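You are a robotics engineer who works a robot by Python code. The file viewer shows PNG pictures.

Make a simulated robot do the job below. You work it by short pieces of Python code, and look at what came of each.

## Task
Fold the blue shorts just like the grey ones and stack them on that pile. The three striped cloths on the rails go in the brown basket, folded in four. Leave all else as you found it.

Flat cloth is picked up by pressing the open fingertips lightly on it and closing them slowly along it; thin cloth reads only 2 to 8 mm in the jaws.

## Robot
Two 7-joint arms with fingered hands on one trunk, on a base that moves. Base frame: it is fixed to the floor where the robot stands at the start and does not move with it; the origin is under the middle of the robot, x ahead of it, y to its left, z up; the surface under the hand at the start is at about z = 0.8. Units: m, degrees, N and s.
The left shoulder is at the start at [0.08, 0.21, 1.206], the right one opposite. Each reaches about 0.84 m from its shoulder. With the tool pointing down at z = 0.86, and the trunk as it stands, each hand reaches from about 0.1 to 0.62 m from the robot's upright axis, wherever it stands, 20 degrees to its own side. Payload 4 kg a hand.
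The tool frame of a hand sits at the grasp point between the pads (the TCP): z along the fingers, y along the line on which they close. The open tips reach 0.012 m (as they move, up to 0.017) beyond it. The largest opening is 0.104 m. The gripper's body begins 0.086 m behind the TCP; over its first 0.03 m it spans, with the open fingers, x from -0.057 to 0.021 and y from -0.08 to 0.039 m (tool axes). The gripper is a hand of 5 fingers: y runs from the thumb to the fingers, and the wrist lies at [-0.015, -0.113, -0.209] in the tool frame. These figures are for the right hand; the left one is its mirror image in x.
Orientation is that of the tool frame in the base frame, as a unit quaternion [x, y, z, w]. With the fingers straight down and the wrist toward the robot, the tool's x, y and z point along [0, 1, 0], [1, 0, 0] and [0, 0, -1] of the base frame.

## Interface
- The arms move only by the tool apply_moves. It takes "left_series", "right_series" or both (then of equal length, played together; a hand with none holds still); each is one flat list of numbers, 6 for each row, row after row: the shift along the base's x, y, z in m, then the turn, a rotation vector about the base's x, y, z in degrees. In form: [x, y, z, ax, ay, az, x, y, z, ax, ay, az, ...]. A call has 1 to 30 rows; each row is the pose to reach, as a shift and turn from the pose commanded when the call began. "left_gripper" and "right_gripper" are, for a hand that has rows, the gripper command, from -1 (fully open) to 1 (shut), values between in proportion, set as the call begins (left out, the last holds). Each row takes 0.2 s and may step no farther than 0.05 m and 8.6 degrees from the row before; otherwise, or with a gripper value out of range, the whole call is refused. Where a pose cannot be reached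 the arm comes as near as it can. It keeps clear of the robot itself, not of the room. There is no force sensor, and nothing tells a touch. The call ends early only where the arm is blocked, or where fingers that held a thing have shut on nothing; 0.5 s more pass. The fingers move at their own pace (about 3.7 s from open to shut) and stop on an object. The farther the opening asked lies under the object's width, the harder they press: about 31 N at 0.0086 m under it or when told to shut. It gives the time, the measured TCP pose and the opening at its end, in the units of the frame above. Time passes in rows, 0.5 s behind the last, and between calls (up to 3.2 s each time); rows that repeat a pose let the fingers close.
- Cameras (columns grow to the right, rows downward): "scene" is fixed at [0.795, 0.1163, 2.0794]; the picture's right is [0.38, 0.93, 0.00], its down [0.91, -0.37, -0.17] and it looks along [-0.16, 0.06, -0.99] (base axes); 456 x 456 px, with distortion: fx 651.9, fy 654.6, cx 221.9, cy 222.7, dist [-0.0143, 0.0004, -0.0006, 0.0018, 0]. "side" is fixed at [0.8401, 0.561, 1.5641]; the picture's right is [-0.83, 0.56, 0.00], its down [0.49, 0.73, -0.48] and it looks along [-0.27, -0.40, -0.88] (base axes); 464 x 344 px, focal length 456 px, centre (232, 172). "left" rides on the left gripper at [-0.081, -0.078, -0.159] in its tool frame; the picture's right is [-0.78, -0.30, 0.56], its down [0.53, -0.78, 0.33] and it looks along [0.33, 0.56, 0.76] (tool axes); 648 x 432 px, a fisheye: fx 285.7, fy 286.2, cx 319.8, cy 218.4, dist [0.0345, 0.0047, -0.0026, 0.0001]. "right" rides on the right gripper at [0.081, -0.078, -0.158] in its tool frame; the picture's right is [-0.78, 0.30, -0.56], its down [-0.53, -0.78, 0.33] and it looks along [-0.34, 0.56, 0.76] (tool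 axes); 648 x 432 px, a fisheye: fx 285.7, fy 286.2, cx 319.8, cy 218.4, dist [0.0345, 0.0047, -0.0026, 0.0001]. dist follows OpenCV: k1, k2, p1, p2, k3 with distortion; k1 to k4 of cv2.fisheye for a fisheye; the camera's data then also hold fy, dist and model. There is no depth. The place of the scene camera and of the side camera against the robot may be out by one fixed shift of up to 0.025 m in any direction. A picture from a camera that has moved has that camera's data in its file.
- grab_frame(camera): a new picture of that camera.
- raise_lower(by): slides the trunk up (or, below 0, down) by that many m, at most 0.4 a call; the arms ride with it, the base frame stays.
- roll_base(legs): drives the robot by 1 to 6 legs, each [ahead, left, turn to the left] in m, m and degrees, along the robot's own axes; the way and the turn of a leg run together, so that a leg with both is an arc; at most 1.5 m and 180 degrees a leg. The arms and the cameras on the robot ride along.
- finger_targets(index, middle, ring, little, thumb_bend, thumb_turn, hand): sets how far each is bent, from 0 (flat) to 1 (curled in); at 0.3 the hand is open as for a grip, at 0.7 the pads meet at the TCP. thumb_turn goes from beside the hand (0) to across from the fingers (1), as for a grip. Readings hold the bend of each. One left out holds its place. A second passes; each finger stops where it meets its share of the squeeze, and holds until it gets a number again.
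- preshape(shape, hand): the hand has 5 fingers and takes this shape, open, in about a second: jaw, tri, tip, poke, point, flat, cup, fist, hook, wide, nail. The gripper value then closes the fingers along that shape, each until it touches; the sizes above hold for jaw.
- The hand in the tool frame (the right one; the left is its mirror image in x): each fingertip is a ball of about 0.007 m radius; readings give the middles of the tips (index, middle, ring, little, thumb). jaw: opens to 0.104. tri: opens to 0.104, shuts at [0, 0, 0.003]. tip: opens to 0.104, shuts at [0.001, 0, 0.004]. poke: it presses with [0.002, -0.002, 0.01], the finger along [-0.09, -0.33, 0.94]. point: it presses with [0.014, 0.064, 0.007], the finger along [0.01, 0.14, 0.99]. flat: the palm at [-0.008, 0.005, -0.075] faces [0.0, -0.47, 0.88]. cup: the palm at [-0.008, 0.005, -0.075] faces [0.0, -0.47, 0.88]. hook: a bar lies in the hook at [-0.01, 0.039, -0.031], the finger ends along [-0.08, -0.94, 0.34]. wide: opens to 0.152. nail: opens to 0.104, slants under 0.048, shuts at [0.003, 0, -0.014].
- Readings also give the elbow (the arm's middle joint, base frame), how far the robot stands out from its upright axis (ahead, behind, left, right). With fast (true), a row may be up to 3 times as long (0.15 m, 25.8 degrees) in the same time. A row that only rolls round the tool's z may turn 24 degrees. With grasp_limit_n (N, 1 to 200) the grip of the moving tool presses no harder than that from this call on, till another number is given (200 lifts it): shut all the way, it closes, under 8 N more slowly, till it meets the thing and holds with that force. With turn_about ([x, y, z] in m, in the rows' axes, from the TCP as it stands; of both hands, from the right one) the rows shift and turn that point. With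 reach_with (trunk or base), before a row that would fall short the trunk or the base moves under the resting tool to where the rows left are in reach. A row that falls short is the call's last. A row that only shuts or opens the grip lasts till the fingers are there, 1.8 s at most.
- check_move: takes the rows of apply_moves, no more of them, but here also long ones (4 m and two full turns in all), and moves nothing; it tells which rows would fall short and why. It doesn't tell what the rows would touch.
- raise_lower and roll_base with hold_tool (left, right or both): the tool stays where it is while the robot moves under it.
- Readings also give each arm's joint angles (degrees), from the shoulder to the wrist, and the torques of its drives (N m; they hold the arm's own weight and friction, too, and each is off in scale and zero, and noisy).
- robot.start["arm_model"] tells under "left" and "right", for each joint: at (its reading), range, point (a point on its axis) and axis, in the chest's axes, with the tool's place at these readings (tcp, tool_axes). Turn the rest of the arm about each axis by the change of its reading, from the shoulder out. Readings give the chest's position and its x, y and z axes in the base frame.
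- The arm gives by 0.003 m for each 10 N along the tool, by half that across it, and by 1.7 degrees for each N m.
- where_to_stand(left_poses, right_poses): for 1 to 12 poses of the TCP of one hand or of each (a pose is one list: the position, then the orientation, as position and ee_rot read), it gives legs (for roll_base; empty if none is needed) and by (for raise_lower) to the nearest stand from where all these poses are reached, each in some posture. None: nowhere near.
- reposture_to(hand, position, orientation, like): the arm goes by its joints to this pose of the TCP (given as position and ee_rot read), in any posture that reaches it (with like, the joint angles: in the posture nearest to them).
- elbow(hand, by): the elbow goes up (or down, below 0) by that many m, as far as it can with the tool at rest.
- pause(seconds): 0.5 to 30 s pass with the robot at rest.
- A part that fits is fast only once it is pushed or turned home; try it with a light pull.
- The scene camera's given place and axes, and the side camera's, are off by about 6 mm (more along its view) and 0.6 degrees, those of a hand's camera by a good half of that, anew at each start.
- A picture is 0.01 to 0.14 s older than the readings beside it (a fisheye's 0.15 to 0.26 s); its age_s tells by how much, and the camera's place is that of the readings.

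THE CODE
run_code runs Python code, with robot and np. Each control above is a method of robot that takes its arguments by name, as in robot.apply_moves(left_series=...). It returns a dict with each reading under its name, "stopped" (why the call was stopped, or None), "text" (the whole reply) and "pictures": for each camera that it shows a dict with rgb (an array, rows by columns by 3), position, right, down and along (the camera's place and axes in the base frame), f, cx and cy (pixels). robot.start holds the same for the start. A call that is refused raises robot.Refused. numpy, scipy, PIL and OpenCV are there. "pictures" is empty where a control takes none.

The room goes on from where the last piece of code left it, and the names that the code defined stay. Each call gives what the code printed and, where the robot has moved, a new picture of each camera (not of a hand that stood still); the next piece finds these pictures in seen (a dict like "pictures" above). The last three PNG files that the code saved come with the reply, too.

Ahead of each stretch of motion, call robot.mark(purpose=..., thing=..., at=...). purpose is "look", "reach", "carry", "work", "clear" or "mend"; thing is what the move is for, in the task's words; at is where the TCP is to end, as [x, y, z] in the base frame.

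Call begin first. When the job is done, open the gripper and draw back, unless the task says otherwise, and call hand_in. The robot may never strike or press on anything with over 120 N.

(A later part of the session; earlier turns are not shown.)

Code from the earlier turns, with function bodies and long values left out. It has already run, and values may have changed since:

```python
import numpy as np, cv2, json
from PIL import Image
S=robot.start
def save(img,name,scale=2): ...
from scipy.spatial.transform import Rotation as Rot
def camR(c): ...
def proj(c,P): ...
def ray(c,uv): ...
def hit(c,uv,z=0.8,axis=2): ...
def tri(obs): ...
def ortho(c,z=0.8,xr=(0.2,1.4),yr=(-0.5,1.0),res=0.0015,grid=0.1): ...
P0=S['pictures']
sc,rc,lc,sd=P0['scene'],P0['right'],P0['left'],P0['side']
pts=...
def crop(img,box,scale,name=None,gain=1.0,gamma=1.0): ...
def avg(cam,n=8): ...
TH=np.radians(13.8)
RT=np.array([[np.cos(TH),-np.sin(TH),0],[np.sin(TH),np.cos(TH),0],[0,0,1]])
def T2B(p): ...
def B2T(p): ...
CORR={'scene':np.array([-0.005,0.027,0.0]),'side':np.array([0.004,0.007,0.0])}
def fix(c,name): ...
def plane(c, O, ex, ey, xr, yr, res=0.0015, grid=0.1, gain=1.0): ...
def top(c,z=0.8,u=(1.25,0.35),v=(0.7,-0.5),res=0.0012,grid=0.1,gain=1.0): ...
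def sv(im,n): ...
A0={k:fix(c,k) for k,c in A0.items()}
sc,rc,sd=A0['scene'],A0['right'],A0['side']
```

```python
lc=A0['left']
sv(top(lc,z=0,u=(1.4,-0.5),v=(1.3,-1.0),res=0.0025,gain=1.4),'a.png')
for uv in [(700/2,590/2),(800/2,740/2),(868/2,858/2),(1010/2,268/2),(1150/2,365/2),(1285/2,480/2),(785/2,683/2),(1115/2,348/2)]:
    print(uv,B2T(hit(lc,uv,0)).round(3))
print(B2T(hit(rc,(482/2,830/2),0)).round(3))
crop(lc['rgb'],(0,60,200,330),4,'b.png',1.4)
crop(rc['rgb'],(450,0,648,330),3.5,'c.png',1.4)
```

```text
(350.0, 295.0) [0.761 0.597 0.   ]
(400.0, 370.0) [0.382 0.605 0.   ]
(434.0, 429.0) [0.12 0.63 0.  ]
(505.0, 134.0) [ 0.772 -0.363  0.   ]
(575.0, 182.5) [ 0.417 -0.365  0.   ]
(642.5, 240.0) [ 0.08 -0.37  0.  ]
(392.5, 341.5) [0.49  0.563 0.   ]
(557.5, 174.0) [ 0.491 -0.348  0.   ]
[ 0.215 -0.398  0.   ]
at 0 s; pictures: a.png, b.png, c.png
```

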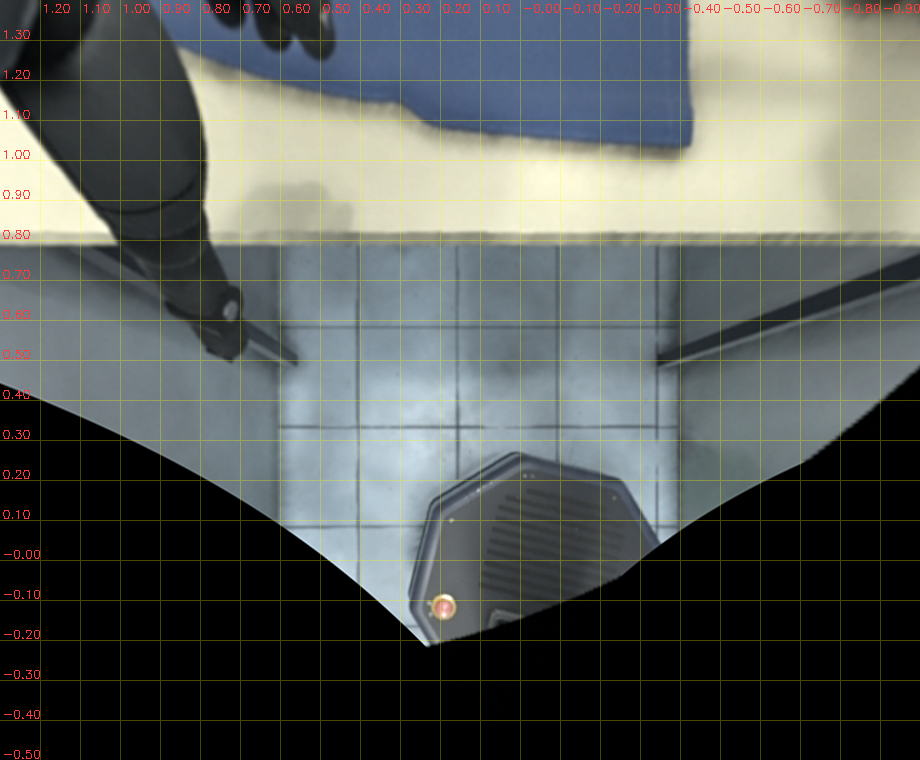

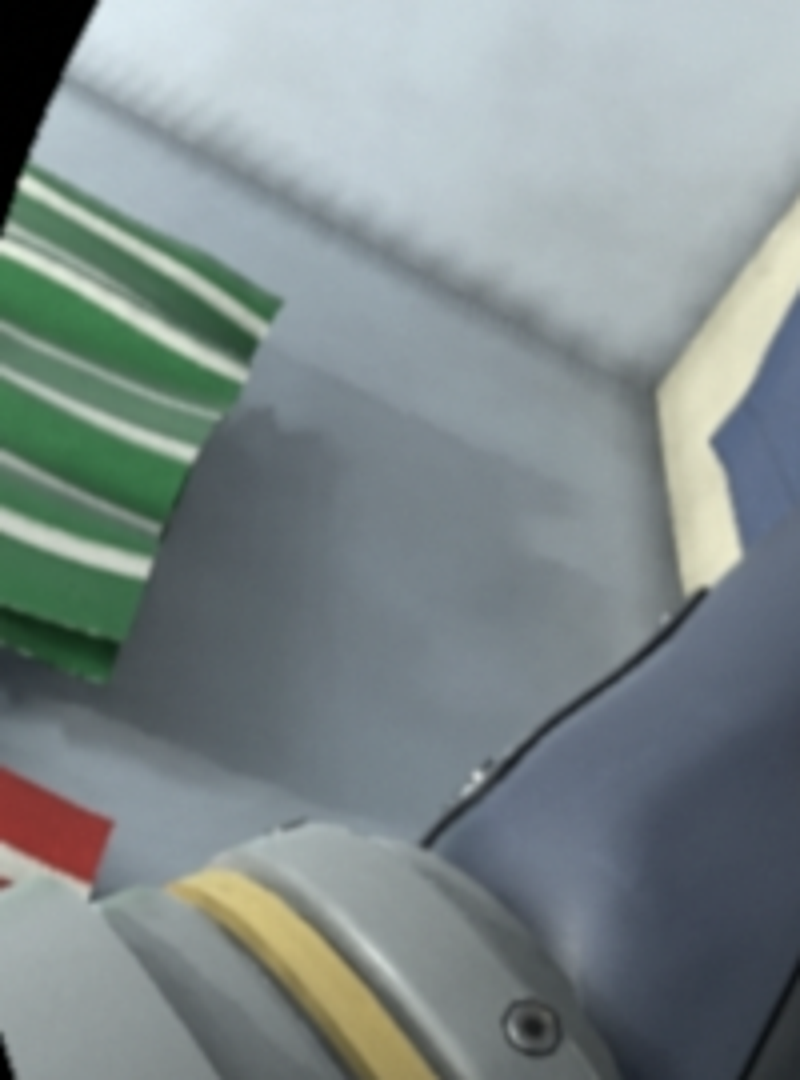

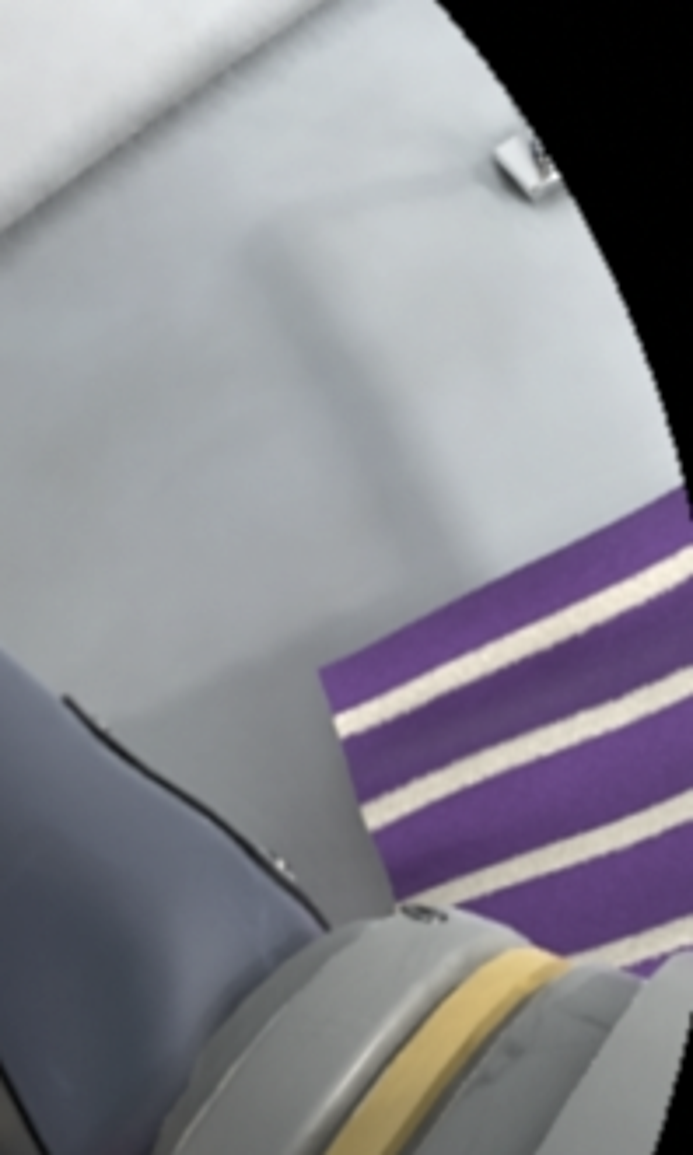

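```python
crop(sc['rgb'],(0,320,80,430),8,'a.png',1.3)
for nm,o in {'purple':[(sc,(103/3,1168/3)),(rc,(450+318/3.5,670/3.5))],
 'green1':[(sc,(1347/3,72/3)),(lc,(110/4,60+682/4))],'green2':[(sc,(1347/3,72/3)),(lc,(123/4,60+643/4))]}.items():
    p,e=tri(o); print(nm,B2T(p).round(3),e)
sv(plane(lc,[0,0.5,0],[1,0,0],[0,0,1],(0,1.3),(1.6,0.7),0.0015,gain=1.3),'b.png')
sv(plane(rc,[0,-0.29,0],[1,0,0],[0,0,1],(1.3,0),(1.6,0.7),0.0015,gain=1.3),'c.png')
def hitT(c,uv,val,axis):
    d=B2T(ray(c,uv)); p=B2T(np.array(c['position'])); t=(val-p[axis])/d[:,axis]; return (p+d*t[:,None]).squeeze()
print('bracket',hitT(rc,(450+520/3.5,170/3.5),-0.39,1))
print('corner R',hitT(rc,(800/2,208/2),0.8,2),'corner L',hitT(lc,(329/2,316/2),0.8,2))
```

```text
purple [ 0.702 -0.317  1.107] [0.001, 0.001]
green1 [0.616 0.539 1.104] [0.0065, 0.0065]
green2 [0.621 0.532 1.107] [0.0005, 0.0005]
bracket [ 0.94623449 -0.39        1.30804298]
corner R [ 1.20827212 -0.41367562  0.8       ] corner L [1.17669037 0.59609809 0.8       ]
at 0 s; pictures: a.png, b.png, c.png
```

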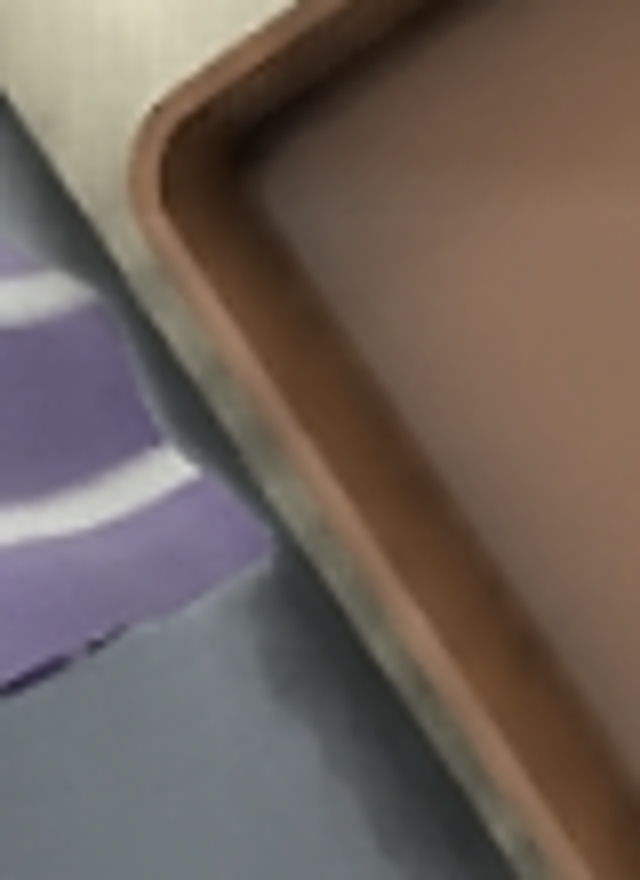

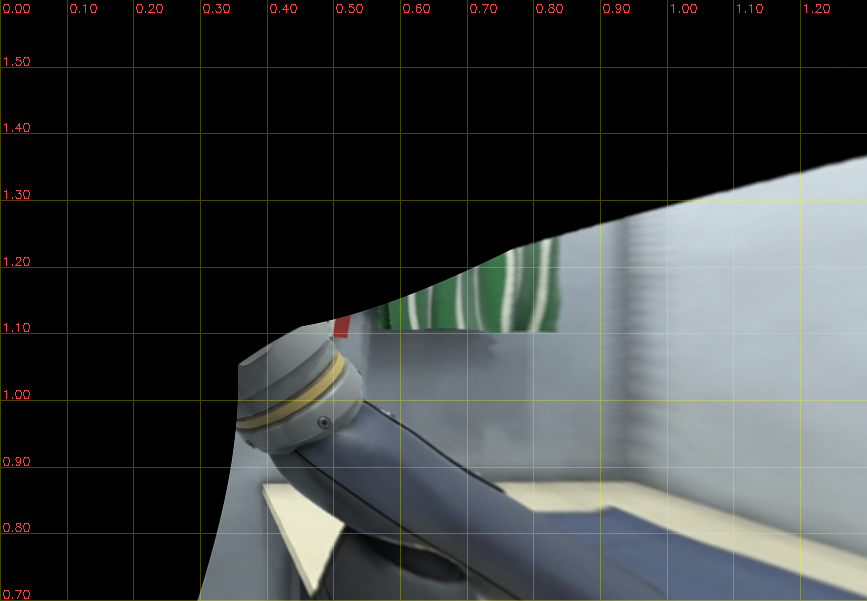

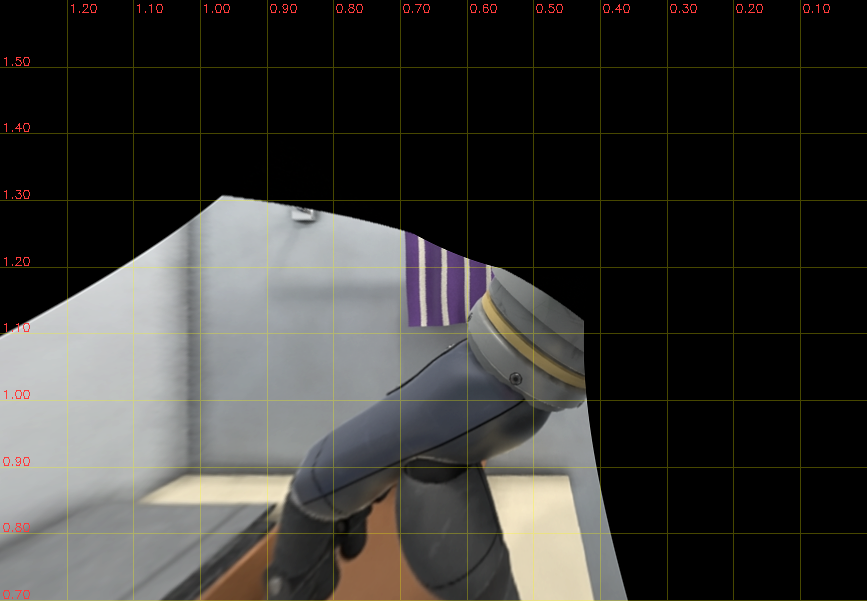

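```python
AM=S['arm_model']
def rotm(ax,a):
    ax=np.asarray(ax,float); ax=ax/np.linalg.norm(ax); K=np.array([[0,-ax[2],ax[1]],[ax[2],0,-ax[0]],[-ax[1],ax[0],0]])
    return np.eye(3)+np.sin(a)*K+(1-np.cos(a))*K@K
def fk(h,q):
    m=AM[h]; R=np.eye(3); t=np.zeros(3); pts=[]; axs=[]
    for i in range(7):
        p=np.array(m['point'][i]); a=np.array(m['axis'][i]); pts.append(R@p+t); axs.append(R@a/np.linalg.norm(a))
        Ri=rotm(a,np.radians(q[i]-m['at'][i])); t=R@(p-Ri@p)+t; R=R@Ri
    U,_,Vt=np.linalg.svd(np.array(m['tool_axes']).T)
    return R@np.array(m['tcp'])+t, R@(U@Vt), np.array(pts), np.array(axs)
for h in ['left','right']:
    p,R,pts,axs=fk(h,[0]*7); print(h,p.round(3),R.round(2)); print(pts.round(3)); print(axs.round(2))
    p,R,pts,axs=fk(h,AM[h]['at']); print('wrist in tool',(R.T@(pts[5]-p)).round(3),(R.T@(pts[6]-p)).round(3),(R.T@axs[6]).round(3))
# column and base
for nm,uv in {'col1':(118/3,280/3),'col2':(288/3,218/3),'estop':(371/3,168/3)}.items():
    print(nm,[hit(sc,uv,z).round(3) for z in (0.15,0.25)])
print(tri([(sc,(371/3,168/3)),(lc,(1150/2,805/2)),(sd,(395,142))]))
crop(sd['rgb'],(280,0,464,180),5,'a.png',1.8,0.8)
r=robot.check_move(left_series=[0.4,-0.1,-0.13,0,0,0])
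print(r['text'])
```

```text
left [ 0.044  0.195 -0.835] [[-0.   0.8 -0.6]
 [ 1.   0.   0. ]
 [ 0.  -0.6 -0.8]]
[[ 0.077  0.209  0.07 ]
 [ 0.077  0.209  0.001]
 [ 0.078  0.209 -0.09 ]
 [ 0.058  0.209 -0.3  ]
 [ 0.078  0.209 -0.395]
 [ 0.079  0.209 -0.599]
 [ 0.079  0.209 -0.669]]
[[-0. -0.  1.]
 [-0. -1. -0.]
 [-0. -0.  1.]
 [-0. -1. -0.]
 [-0. -0.  1.]
 [ 0. -1. -0.]
 [-0. -0.  1.]]
wrist in tool [ 0.015 -0.113 -0.209] [ 0.015 -0.071 -0.153] [-0.    -0.602 -0.799]
right [ 0.044 -0.195 -0.836] [[-0.   0.8 -0.6]
 [ 1.   0.   0. ]
 [ 0.  -0.6 -0.8]]
[[ 0.077 -0.211  0.07 ]
 [ 0.077 -0.211 -0.   ]
 [ 0.078 -0.211 -0.09 ]
 [ 0.058 -0.211 -0.3  ]
 [ 0.078 -0.211 -0.396]
 [ 0.079 -0.211 -0.6  ]
 [ 0.079 -0.211 -0.67 ]]
[[ 0.  0. -1.]
 [-0. -1. -0.]
 [ 0.  0. -1.]
 [ 0. -1. -0.]
 [ 0.  0. -1.]
 [ 0. -1. -0.]
 [ 0.  0. -1.]]
wrist in tool [-0.015 -0.114 -0.209] [-0.015 -0.071 -0.153] [0.    0.602 0.799]
col1 [array([-0.11 , -0.103,  0.15 ]), array([-0.063, -0.09 ,  0.25 ])]
col2 [array([-0.106,  0.084,  0.15 ]), array([-0.059,  0.087,  0.25 ])]
estop [array([-0.124,  0.184,  0.15 ]), array([-0.077,  0.182,  0.25 ])]
(array([-0.07524329,  0.1848134 ,  0.25038252]), [0.0029, 0.0031, 0.0029])
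every row is in reach
left fingertips at the last pose, as now bent (base frame): [[0.761, 0.261, 0.801], [0.762, 0.278, 0.8], [0.763, 0.295, 0.804], [0.76, 0.31, 0.823], [0.644, 0.267, 0.801]]
at 0 s; pictures: scene, side, a.png
```

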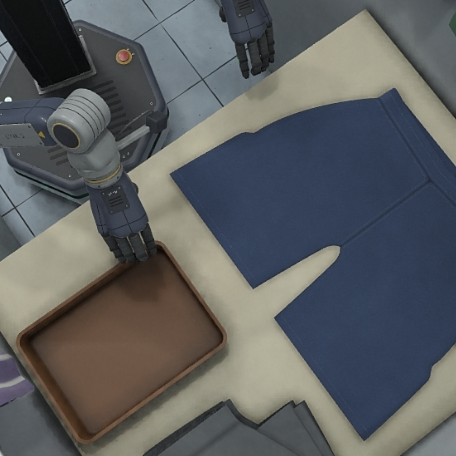

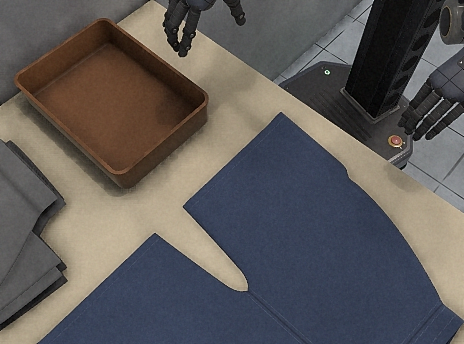

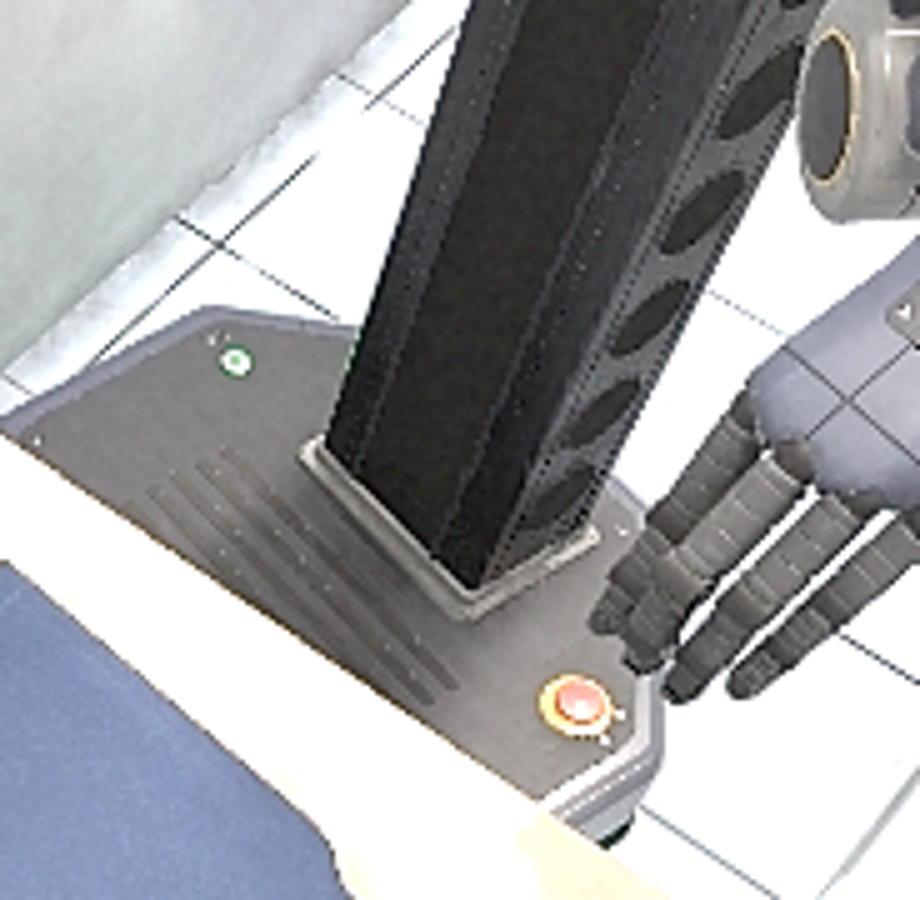

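```python
R0=np.array([[0,1,0],[1,0,0],[0,0,-1.]])
def ori(yaw=0,pitch=0,roll=0):
    return (Rot.from_euler('z',yaw,degrees=True)*Rot.from_euler('y',-pitch,degrees=True)*Rot.from_euler('x',roll,degrees=True)).as_matrix()@R0
def unori(R):
    a=Rot.from_matrix(R@R0.T).as_euler('ZYX',degrees=True); return np.array([a[0],-a[1],a[2]])
ST=dict(S); CMD={}
def meas(h,st=None):
    st=st or ST
    return B2T(st[h+'_position']), RT.T@Rot.from_quat(st[h+'_ee_rot']).as_matrix()
def chest(st=None):
    st=st or ST
    A=np.array(st['chest axes']).T; U,_,Vt=np.linalg.svd(A)
    return B2T(st['chest position']), RT.T@(U@Vt)
def mkchest(u,v,hd,z=1.206): return np.array([u,v,z]), Rot.from_euler('z',hd,degrees=True).as_matrix()
def sync(hs=('left','right')):
    for h in hs: CMD[h]=meas(h)
sync()
def ik(h,p,R,ch,q0,qpref=None,w=0.0,iters=60):
    cp,cR=ch; pt=cR.T@(np.array(p)-cp); Rt=cR.T@R; q=np.array(q0,float); lim=np.array(AM[h]['range'])
    for it in range(iters):
        pp,RR,pts,axs=fk(h,q); e=np.r_[pt-pp,0.3*Rot.from_matrix(Rt@RR.T).as_rotvec()]
        J=np.vstack([np.cross(axs,pp-pts).T,0.3*axs.T])
        act=np.ones(7,bool)
        for _ in range(3):
            Ja=J*act; Jp=Ja.T@np.linalg.inv(Ja@Ja.T+2e-4*np.eye(6)); dq=Jp@e
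            if qpref is not None and it<iters-15: dq+=(np.eye(7)-Jp@Ja)@(w*np.radians(np.array(qpref)-q)*act)
            qn=q+np.degrees(dq); viol=((qn<lim[:,0]+2)&(dq<0))|((qn>lim[:,1]-2)&(dq>0))
            if not (viol&act).any(): break
            act&=~viol
        m=np.abs(dq).max(); 
        if m>0.2: dq*=0.2/m
        q=np.clip(q+np.degrees(dq),lim[:,0]+2,lim[:,1]-2)
        if qpref is None and np.linalg.norm(e)<2e-4: break
    pp,RR,_,_=fk(h,q); return q,float(np.linalg.norm(pt-pp)),float(np.degrees(Rot.from_matrix(Rt@RR.T).magnitude()))
def hand_spheres(h,p,R,gap=0.05):
    s=1 if h=='right' else -1; g=gap/2+0.007
    L=[('tip',[0.006,g,0.006],.008),('tip',[-0.011,g,0.006],.008),('tip',[-0.028,g,0.002],.008),('tip',[-0.043,g,-0.015],.008),('tip',[0,-g,0.005],.008),
       ('fing',[0.006,0.03+g/2,-0.03],.013),('fing',[-0.04,0.03+g/2,-0.04],.013),('knuck',[0.005,0.025,-0.075],.02),('knuck',[-0.04,0.025,-0.075],.02),
       ('thumb',[0,-0.02-g/2,-0.035],.015),('thumb',[0,-0.04,-0.075],.022),('palm',[-0.017,-0.025,-0.105],.042),('flange',[-0.015,-0.071,-0.153],.048),('wrist',[-0.015,-0.113,-0.209],.062),('cam',[0.081,-0.078,-0.165],.028),('camarm',[0.045,-0.08,-0.165],.015)]
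    return [(n,p+R@(np.array(c)*[s,1,1]),r) for n,c,r in L]
def arm_spheres(h,q,ch,gap=0.05):
    cp,cR=ch; p,R,pts,_=fk(h,q); W=pts@cR.T+cp; out=hand_spheres(h,cp+cR@p,cR@R,gap)
    out.append(('shoulder',W[1],.075)); out.append(('elbow',W[3],.065))
    for t in (0.33,0.66): out.append(('upper',W[1]+(W[3]-W[1])*t,.055)); out.append(('fore',W[3]+(W[5]-W[3])*t,.055))
    return out
def boxd(c,lo,hi):
    d=np.maximum(np.maximum(np.array(lo)-c,c-np.array(hi)),0); n=np.linalg.norm(d)
    return n if n>0 else -np.min(np.minimum(c-np.array(lo),np.array(hi)-c))
OBS={'wallL':([-2,0.597,0],[2,1,3]),'wallR':([-2,-1,0],[2,-0.393,3]),'wallB':([1.185,-1,0],[2,1,3]),'table':([0.43,-0.4,0.76],[1.2,0.6,0.8]),
 'railL':([0.15,0.515,1.295],[1.0,0.6,1.33]),'railR':([0.15,-0.4,1.295],[0.97,-0.31,1.33]),'clothL':([0.2,0.51,1.10],[0.96,0.55,1.32]),'clothR':([0.35,-0.34,1.10],[0.71,-0.30,1.32]),
 'basket':([0.58,-0.365,0.8],[0.825,-0.035,0.885])}
def clear(sph,skip=()):
    res={}
    for n,c,r in sph:
        for o,(lo,hi) in OBS.items():
            if o in skip or (o=='table' and n in('tip','fing','thumb')): continue
            d=boxd(c,lo,hi)-r
            if o not in res or d<res[o][0]: res[o]=(round(float(d),3),n)
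    return res
def selfd(a,b): return min((round(float(np.linalg.norm(c1-c2)-r1-r2),3),n1,n2) for n1,c1,r1 in a for n2,c2,r2 in b)
def simcam(h,p,R):
    c0=S['pictures'][h]; p0,Rr=meas(h,S); c=dict(c0)
    c['position']=T2B(p+R@(Rr.T@(B2T(c0['position'])-p0)))
    for k in('right','down','along'): c[k]=T2B(R@(Rr.T@B2T(c0[k])))
    return c
for h in ['left','right']:
    print(h,meas(h)[0].round(3),unori(meas(h)[1]).round(1),clear(arm_spheres(h,ST[h+'_joint angles'],chest())))
railLp=np.array([[u,0.53,z] for u in (0.25,0.6,1.0) for z in (1.1,1.32)]); railRp=np.array([[u,-0.32,z] for u in (0.25,0.6,0.97) for z in (1.1,1.32)])
for yaw,pit in [(20,30),(20,45),(35,45),(20,60)]:
    c=simcam('left',np.array([0.5,0.16,1.05]),ori(yaw,pit)); print('L',yaw,pit,proj(c,T2B(railLp)).round().tolist())
for yaw,pit in [(-14,30),(-14,45),(-30,45),(-14,60)]:
    c=simcam('right',np.array([0.55,-0.15,1.05]),ori(yaw,pit)); print('R',yaw,pit,proj(c,T2B(railRp)).round().tolist())
```

```text
left [0.383 0.285 0.933] [-13.8   0.1   0.1] {'wallL': (0.21, 'wrist'), 'wallR': (0.503, 'shoulder'), 'wallB': (0.737, 'fing'), 'railL': (0.181, 'wrist'), 'railR': (0.428, 'shoulder'), 'clothL': (0.123, 'wrist'), 'clothR': (0.458, 'shoulder'), 'basket': (0.336, 'fing'), 'table': (0.19, 'knuck')}
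right [ 0.562 -0.056  1.006] [-13.8  -0.    0. ] {'wallL': (0.528, 'cam'), 'wallR': (0.095, 'shoulder'), 'wallB': (0.566, 'fing'), 'railL': (0.461, 'cam'), 'railR': (0.1, 'shoulder'), 'clothL': (0.441, 'cam'), 'clothR': (0.054, 'elbow'), 'basket': (0.109, 'tip'), 'table': (0.22, 'elbow')}
L 20 30 [[55.0, 426.0], [-63.0, 324.0], [170.0, 250.0], [83.0, 165.0], [263.0, 142.0], [208.0, 82.0]]
L 20 45 [[44.0, 406.0], [-40.0, 281.0], [195.0, 269.0], [127.0, 177.0], [300.0, 184.0], [253.0, 123.0]]
L 35 45 [[92.0, 360.0], [17.0, 254.0], [235.0, 236.0], [169.0, 149.0], [346.0, 149.0], [298.0, 86.0]]
L 20 60 [[40.0, 385.0], [-8.0, 251.0], [216.0, 292.0], [166.0, 196.0], [333.0, 228.0], [292.0, 165.0]]
R -14 30 [[-10000.0, -10000.0], [-10000.0, -10000.0], [450.0, 252.0], [583.0, 116.0], [353.0, 127.0], [422.0, 50.0]]
R -14 45 [[-10000.0, -10000.0], [-10000.0, -10000.0], [431.0, 260.0], [530.0, 120.0], [318.0, 167.0], [377.0, 91.0]]
R -30 45 [[624.0, 439.0], [733.0, 255.0], [400.0, 235.0], [497.0, 103.0], [271.0, 133.0], [334.0, 53.0]]
R -14 60 [[715.0, 416.0], [751.0, 178.0], [414.0, 273.0], [483.0, 134.0], [286.0, 210.0], [338.0, 133.0]]
at 0 s; pictures: none, as the robot has not moved
```

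```python
from scipy.spatial.transform import Slerp
from scipy.interpolate import PchipInterpolator
def upd(r):
    global ST,LAST
    LAST=r
    for k,v in r.items():
        if k not in('pictures','text','stopped'): ST[k]=v
    if r.get('stopped'): print('STOPPED:',r['stopped'])
    return r
def show():
    for h in('left','right'):
        p,R=meas(h); cp,cR=CMD[h]
        print(h,'p',p.round(4),'ypr',unori(R).round(1),'err',(p-cp).round(4),'gap',ST[h+'_finger_gap'],'elbow',B2T(ST[h+'_elbow']).round(3),'q',ST[h+'_joint angles'])
    cp,cR=chest(); print('chest',cp.round(3),'hd',round(float(np.degrees(np.arctan2(cR[1,0],cR[0,0]))),1),'t',ST['time_s'],'out',ST['stands out'])
def spline(start,keys,n,ease=True,tk=None):
    P=np.array([start[0]]+[k[0] for k in keys],float); Rs=[start[1]]+[k[1] for k in keys]
    if tk is None:
        d=[max(np.linalg.norm(P[i+1]-P[i]),Rot.from_matrix(Rs[i+1]@Rs[i].T).magnitude()*0.33,1e-4) for i in range(len(keys))]
        t=np.r_[0,np.cumsum(d)]; t/=t[-1]
    else: t=np.r_[0,tk]/tk[-1]
    s=np.arange(1,n+1)/n
    if ease: s=s-0.6*np.sin(2*np.pi*s)/(2*np.pi)
    s=np.clip(s,0,1)
    pp=PchipInterpolator(t,P)(s); rr=Slerp(t,Rot.from_matrix(np.array(Rs)))(s).as_matrix()
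    return list(zip(pp,rr))
def rows(h,path):
    p0,R0_=CMD[h]; out=[]
    for p,R in path: out+=list(T2B(p-p0))+list(T2B(Rot.from_matrix(R@R0_.T).as_rotvec(degrees=True)))
    return [float(x) for x in out]
def maxstep(h,path):
    pa=[CMD[h]]+list(path)
    return round(max(np.linalg.norm(a[0]-b[0]) for a,b in zip(pa,pa[1:])),4),round(max(np.degrees(Rot.from_matrix(a[1]@b[1].T).magnitude()) for a,b in zip(pa,pa[1:])),1)
def g2v(gap): return float(np.clip(1-2*gap/0.104,-1,1))
def go(L=None,R=None,lg=None,rg=None,**kw):
    a={}
    if L is not None: a['left_series']=rows('left',L)
    if R is not None: a['right_series']=rows('right',R)
    if lg is not None: a['left_gripper']=g2v(lg)
    if rg is not None: a['right_gripper']=g2v(rg)
    r=upd(robot.apply_moves(**a,**kw))
    for h,pa in(('left',L),('right',R)):
        if pa is not None: CMD[h]=meas(h) if r.get('stopped') else pa[-1]
    return r
def chk(L=None,R=None):
    a={}
    if L is not None: a['left_series']=rows('left',L)
    if R is not None: a['right_series']=rows('right',R)
    t=robot.check_move(**a)['text']; print('check:',' | '.join(l for l in t.split('\n') if 'fingertips at the last' not in l))
def sim(L=None,R=None,ch=None,q=None,skip=(),gap=0.05,thr=0.06,verbose=True):
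    ch=ch or chest(); q=dict(q or {h:ST[h+'_joint angles'] for h in('left','right')}); n=len(L if L is not None else R)
    worst={}; sd_=(9,); er={'left':0,'right':0}
    for i in range(n):
        sp={}
        for h,pa in(('left',L),('right',R)):
            if pa is not None:
                q[h],e,ea=ik(h,pa[i][0],pa[i][1],ch,q[h]); er[h]=max(er[h],round(e+ea*0.002,4))
            sp[h]=arm_spheres(h,q[h],ch,gap)
            for o,(d,nm) in clear(sp[h],skip).items():
                if d<thr and ((h,o) not in worst or d<worst[(h,o)][0]): worst[(h,o)]=(d,nm,i)
        s=selfd(sp['left'],sp['right'])+(i,)
        if s<sd_: sd_=s
    if verbose:
        print('ikerr',er,'self',sd_); print('  near',worst)
        for h in q: print('  ',h,np.round(q[h]),'elbow',(ch[0]+ch[1]@fk(h,q[h])[2][3]).round(3))
    return q
def mark(purpose,thing,at): robot.mark(purpose=purpose,thing=thing,at=[round(float(x),3) for x in T2B(at)])
def P(u,v,z,yaw=0,pitch=0,roll=0): return (np.array([u,v,z],float),ori(yaw,pitch,roll))
L1=spline(CMD['left'],[P(0.50,0.19,1.03,22,40)],12); R1=spline(CMD['right'],[P(0.65,-0.17,1.08,-22,40)],12)
print(maxstep('left',L1),maxstep('right',R1)); q1=sim(L1,R1); chk(L1,R1)
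# after the roll
ch2=mkchest(0.34,0.17,0)
for h in q1: print(h,clear(arm_spheres(h,q1[h],ch2)))
```

```text
(np.float64(0.0235), np.float64(7.0)) (np.float64(0.0212), np.float64(5.3))
ikerr {'left': 0, 'right': 0} self (0.087, 'cam', 'wrist', 11)
  near {('right', 'clothR'): (0.033, 'fore', 11), ('right', 'wallR'): (0.041, 'elbow', 11)}
   left [ 84. -35. -75. 135. -44. -41.   4.] elbow [0.049 0.027 0.963]
   right [ -2.  54. -47.  81. -24. -74.  57.] elbow [ 0.255 -0.287  1.019]
check: every row is in reach
left {'wallL': (0.073, 'tip'), 'wallR': (0.534, 'elbow'), 'wallB': (0.372, 'tip'), 'railL': (0.087, 'shoulder'), 'railR': (0.549, 'elbow'), 'clothL': (-0.005, 'fing'), 'clothR': (0.46, 'elbow'), 'basket': (0.259, 'elbow'), 'table': (0.106, 'elbow')}
right {'wallL': (0.306, 'cam'), 'wallR': (0.277, 'shoulder'), 'wallB': (0.139, 'tip'), 'railL': (0.259, 'cam'), 'railR': (0.208, 'shoulder'), 'clothL': (0.219, 'cam'), 'clothR': (0.184, 'shoulder'), 'basket': (0.07, 'elbow'), 'table': (0.155, 'elbow')}
at 0 s; pictures: scene, side
```

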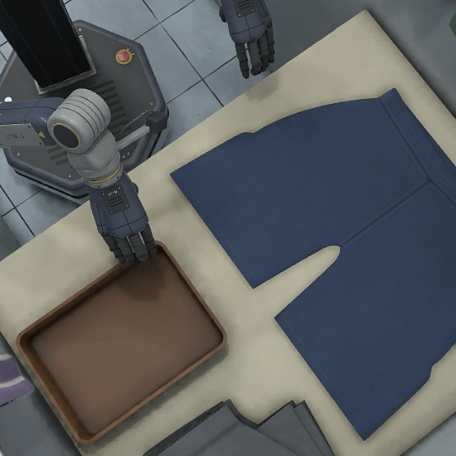

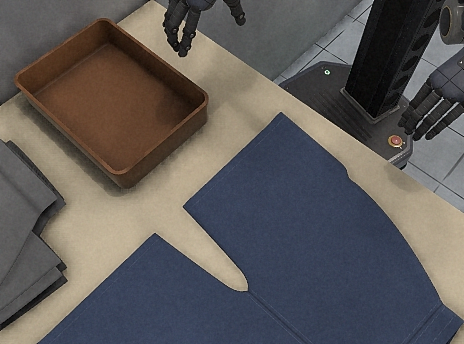

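```python
L1=spline(CMD['left'],[P(0.61,0.125,1.02,16,35)],12); R1=spline(CMD['right'],[P(0.67,-0.16,1.07,-18,35)],12)
print(maxstep('left',L1),maxstep('right',R1)); q1=sim(L1,R1); chk(L1,R1)
for h in q1: print(h,clear(arm_spheres(h,q1[h],ch2)))
```

```text
(np.float64(0.0381), np.float64(6.0)) (np.float64(0.0214), np.float64(4.6))
ikerr {'left': 0, 'right': 0} self (0.034, 'cam', 'cam', 11)
  near {('right', 'clothR'): (0.027, 'fore', 11), ('right', 'wallR'): (0.048, 'elbow', 11)}
   left [ 41.  31. -60. 112. -28. -80.  49.] elbow [0.251 0.267 0.944]
   right [ -3.  57. -44.  75. -17. -70.  52.] elbow [ 0.264 -0.28   1.03 ]
check: every row is in reach
left {'wallL': (0.044, 'elbow'), 'wallR': (0.652, 'cam'), 'wallB': (0.248, 'tip'), 'railL': (0.087, 'shoulder'), 'railR': (0.596, 'cam'), 'clothL': (0.025, 'fing'), 'clothR': (0.566, 'cam'), 'basket': (0.365, 'cam'), 'table': (0.08, 'elbow')}
right {'wallL': (0.303, 'cam'), 'wallR': (0.277, 'shoulder'), 'wallB': (0.121, 'tip'), 'railL': (0.255, 'cam'), 'railR': (0.208, 'shoulder'), 'clothL': (0.216, 'cam'), 'clothR': (0.184, 'shoulder'), 'basket': (0.08, 'elbow'), 'table': (0.165, 'elbow')}
at 0 s; pictures: scene, side
```

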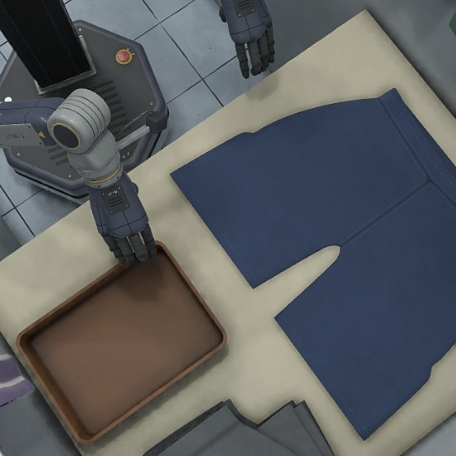

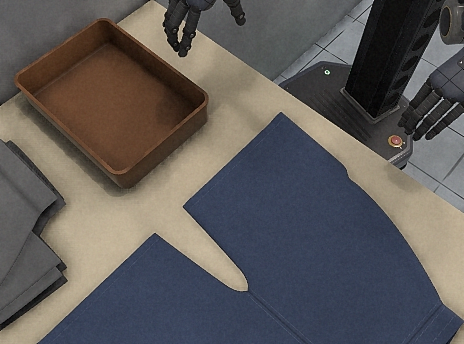

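```python
L1=spline(CMD['left'],[P(0.59,0.135,1.01,14,35)],12); R1=spline(CMD['right'],[P(0.67,-0.16,1.08,-18,35)],12)
q1=sim(L1,R1)
mark('reach','blue shorts',L1[-1][0])
go(L1,R1,lg=0.06,rg=0.06); show()
print(ST['left_fingertips'],ST['right_fingertips'],ST['left_bend'])
A1={k:avg(k,4) for k in ['left','right']}
save(A1['left']['rgb'],'a.png'); save(A1['right']['rgb'],'b.png')
```

```text
ikerr {'left': 0, 'right': 0} self (0.063, 'cam', 'wrist', 11)
  near {('right', 'clothR'): (0.025, 'fore', 11), ('right', 'wallR'): (0.048, 'elbow', 11)}
   left [ 48.  24. -63. 117. -29. -76.  45.] elbow [0.213 0.264 0.929]
   right [ -4.  58. -44.  75. -16. -71.  51.] elbow [ 0.268 -0.28   1.035]
left p [0.5889 0.1341 1.0104] ypr [13.9 34.8  0.1] err [-0.0011 -0.0009  0.0004] gap 0.0605 elbow [0.207 0.251 0.923] q [44.1, 21.8, -57.8, 117.5, -29.6, -75.1, 41.9]
right p [ 0.6683 -0.1606  1.0802] ypr [-18.   34.7   0.1] err [-0.0017 -0.0006  0.0002] gap 0.0602 elbow [ 0.266 -0.279  1.031] q [-3.8, 57.3, -42.4, 76.7, -16.1, -71.7, 50.4]
chest [ 0.003 -0.     1.206] hd -13.8 t 3.6 out [0.73, 0.27, 0.36, 0.28]
[[-0.006, 0.0369, 0.0038], [0.0112, 0.0365, 0.0047], [0.0276, 0.0382, -0.0007], [0.0438, 0.0401, -0.0118], [0.0001, -0.0382, 0.0036]] [[0.0057, 0.0375, 0.0041], [-0.0116, 0.0371, 0.0045], [-0.0275, 0.0378, 0.0006], [-0.0432, 0.0395, -0.0123], [0.0011, -0.0384, 0.003]] [0.47, 0.47, 0.47, 0.47, 0.47, 0.99]
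at 4 s; pictures: scene, right, left, side, a.png, b.png
```

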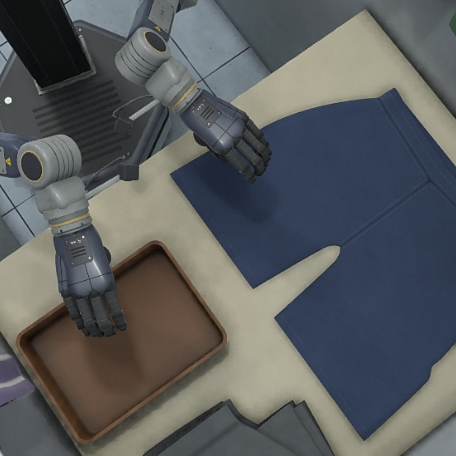

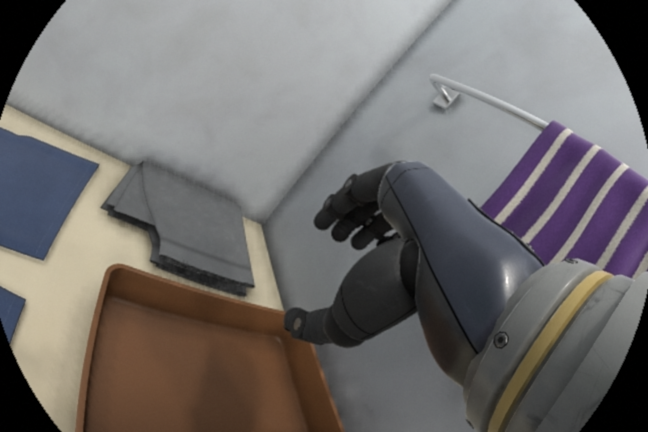

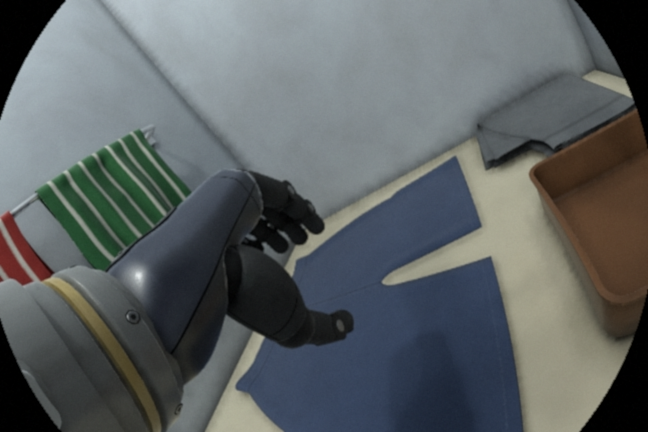

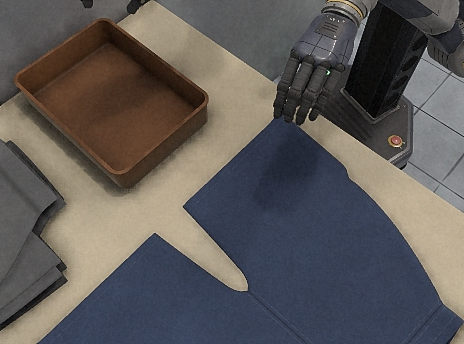

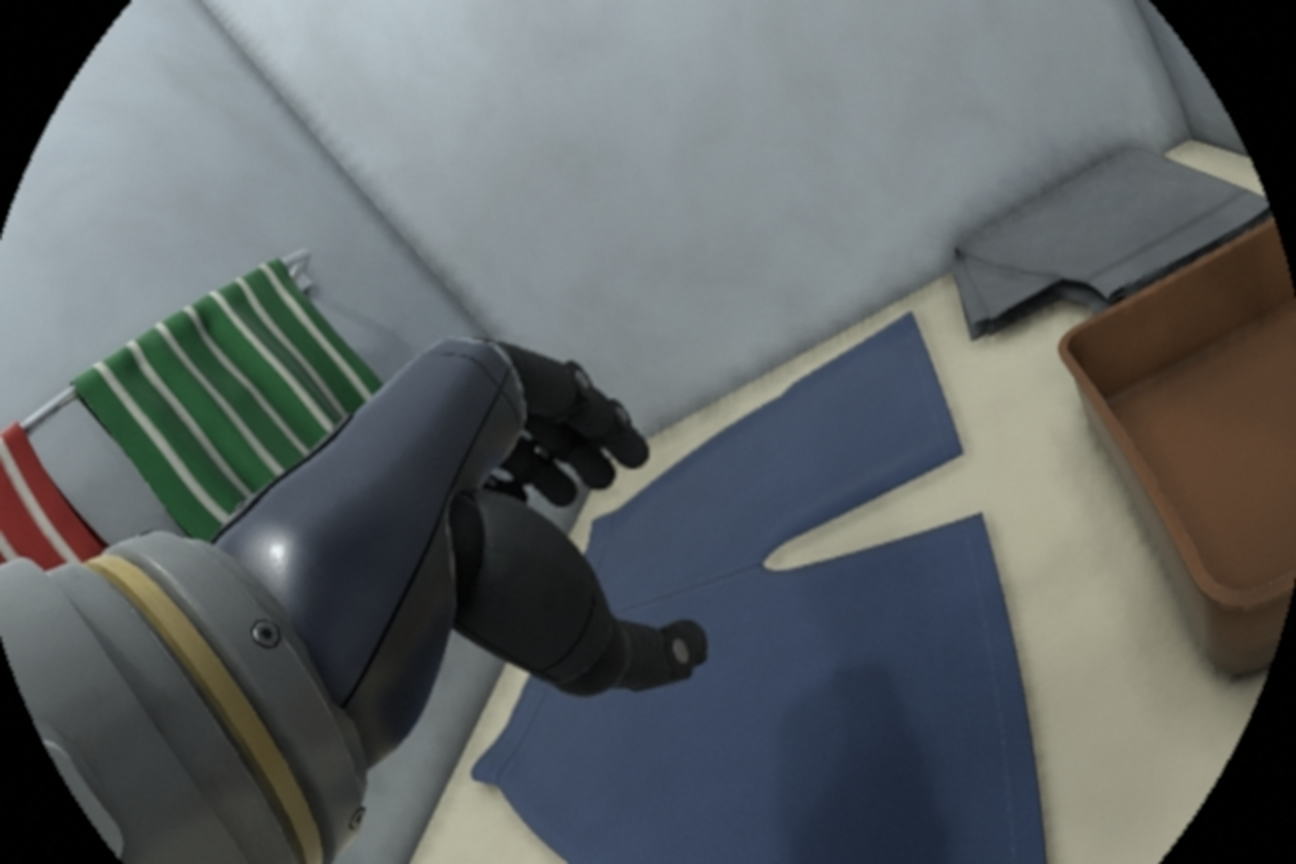

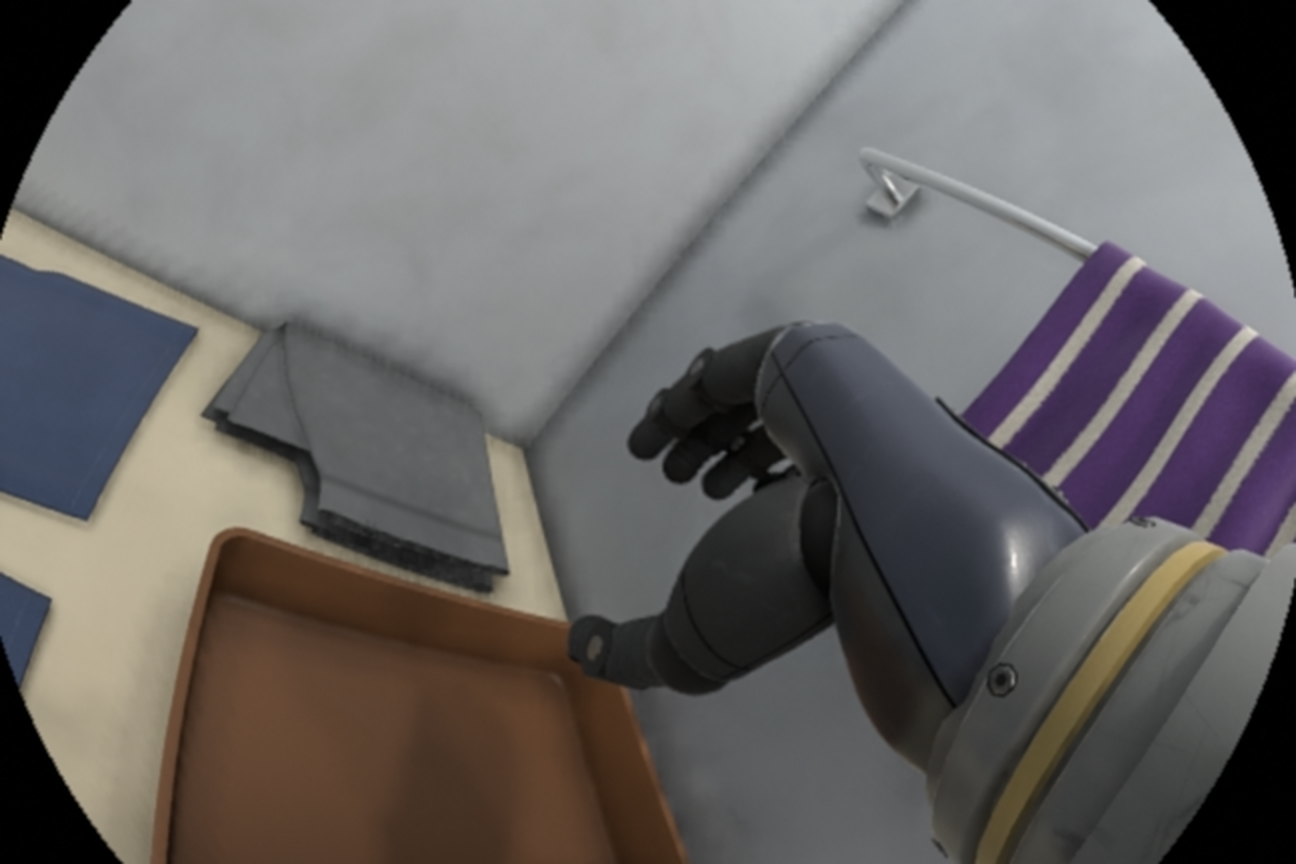

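```python
l1,r1=A1['left'],A1['right']
a=plane(l1,[0,0.53,0],[1,0,0],[0,0,1],(0.2,1.2),(1.45,1.0),0.001,0.05,gain=1.3)
b=plane(r1,[0,-0.32,0],[1,0,0],[0,0,1],(1.2,0.2),(1.45,1.0),0.001,0.05,gain=1.3)
sv(np.vstack([a,b]),'a.png')
a=top(r1,z=0.825,u=(1.25,0.85),v=(0.1,-0.45),res=0.0006,grid=0.05,gain=1.4)
b=top(l1,z=0.825,u=(1.25,0.85),v=(0.1,-0.45),res=0.0006,grid=0.05,gain=1.4)
sv(np.vstack([a,b]),'b.png')
for nm,o in {'basket corner':[(sc,(679/3,1018/3)),(r1,(222/2,530/2)),(l1,(1060/2,345/2)),(sd,(119,174))],
 'pile foldL':[(rc,(245+360/7,15+102/7)),(r1,(288/2,322/2)),(l1,(957/2,252/2))],
 'pile foldR':[(rc,(245+962/7,15+480/7)),(r1,(478/2,405/2)),(l1,(1135/2,147/2))],
 'table corner':[(rc,(245+1065/7,15+628/7)),(r1,(524/2,447/2)),(l1,(1190/2,140/2))],
 'D':[(sc,(1093/3,1322/3)),(r1,(197/2,328/2)),(l1,(913/2,312/2))],
 'waistfar':[(lc,(356/2,342/2)),(l1,(593/2,521/2))],
 'waistnear':[(sc,(1187/3,262/3)),(l1,(471/2,772/2))]}.items():
    p,e=tri(o); print(nm,B2T(p).round(3),e)
print(hitT(lc,(356/2,342/2),0.803,2),hitT(l1,(593/2,521/2),0.803,2))
crop(r1['rgb'],(95,150,265,305),7,'c.png',1.5)
```

```text
basket corner [ 0.812 -0.046  0.868] [0.0016, 0.0015, 0.0021, 0.0011]
pile foldL [ 1.229 -0.037  0.801] [0.0022, 0.0011, 0.0017]
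pile foldR [ 1.221 -0.325  0.812] [0.0033, 0.007, 0.0051]
table corner [ 1.248 -0.433  0.769] [0.0027, 0.0005, 0.0024]
D [1.117 0.053 0.805] [0.0012, 0.0021, 0.0015]
waistfar [0.987 0.532 0.81 ] [0.0016, 0.0016]
waistnear [0.61  0.528 0.819] [0.0003, 0.0003]
[1.00084137 0.53795121 0.803     ] [1.00360743 0.54808758 0.803     ]
at 4 s; pictures: a.png, b.png, c.png
```

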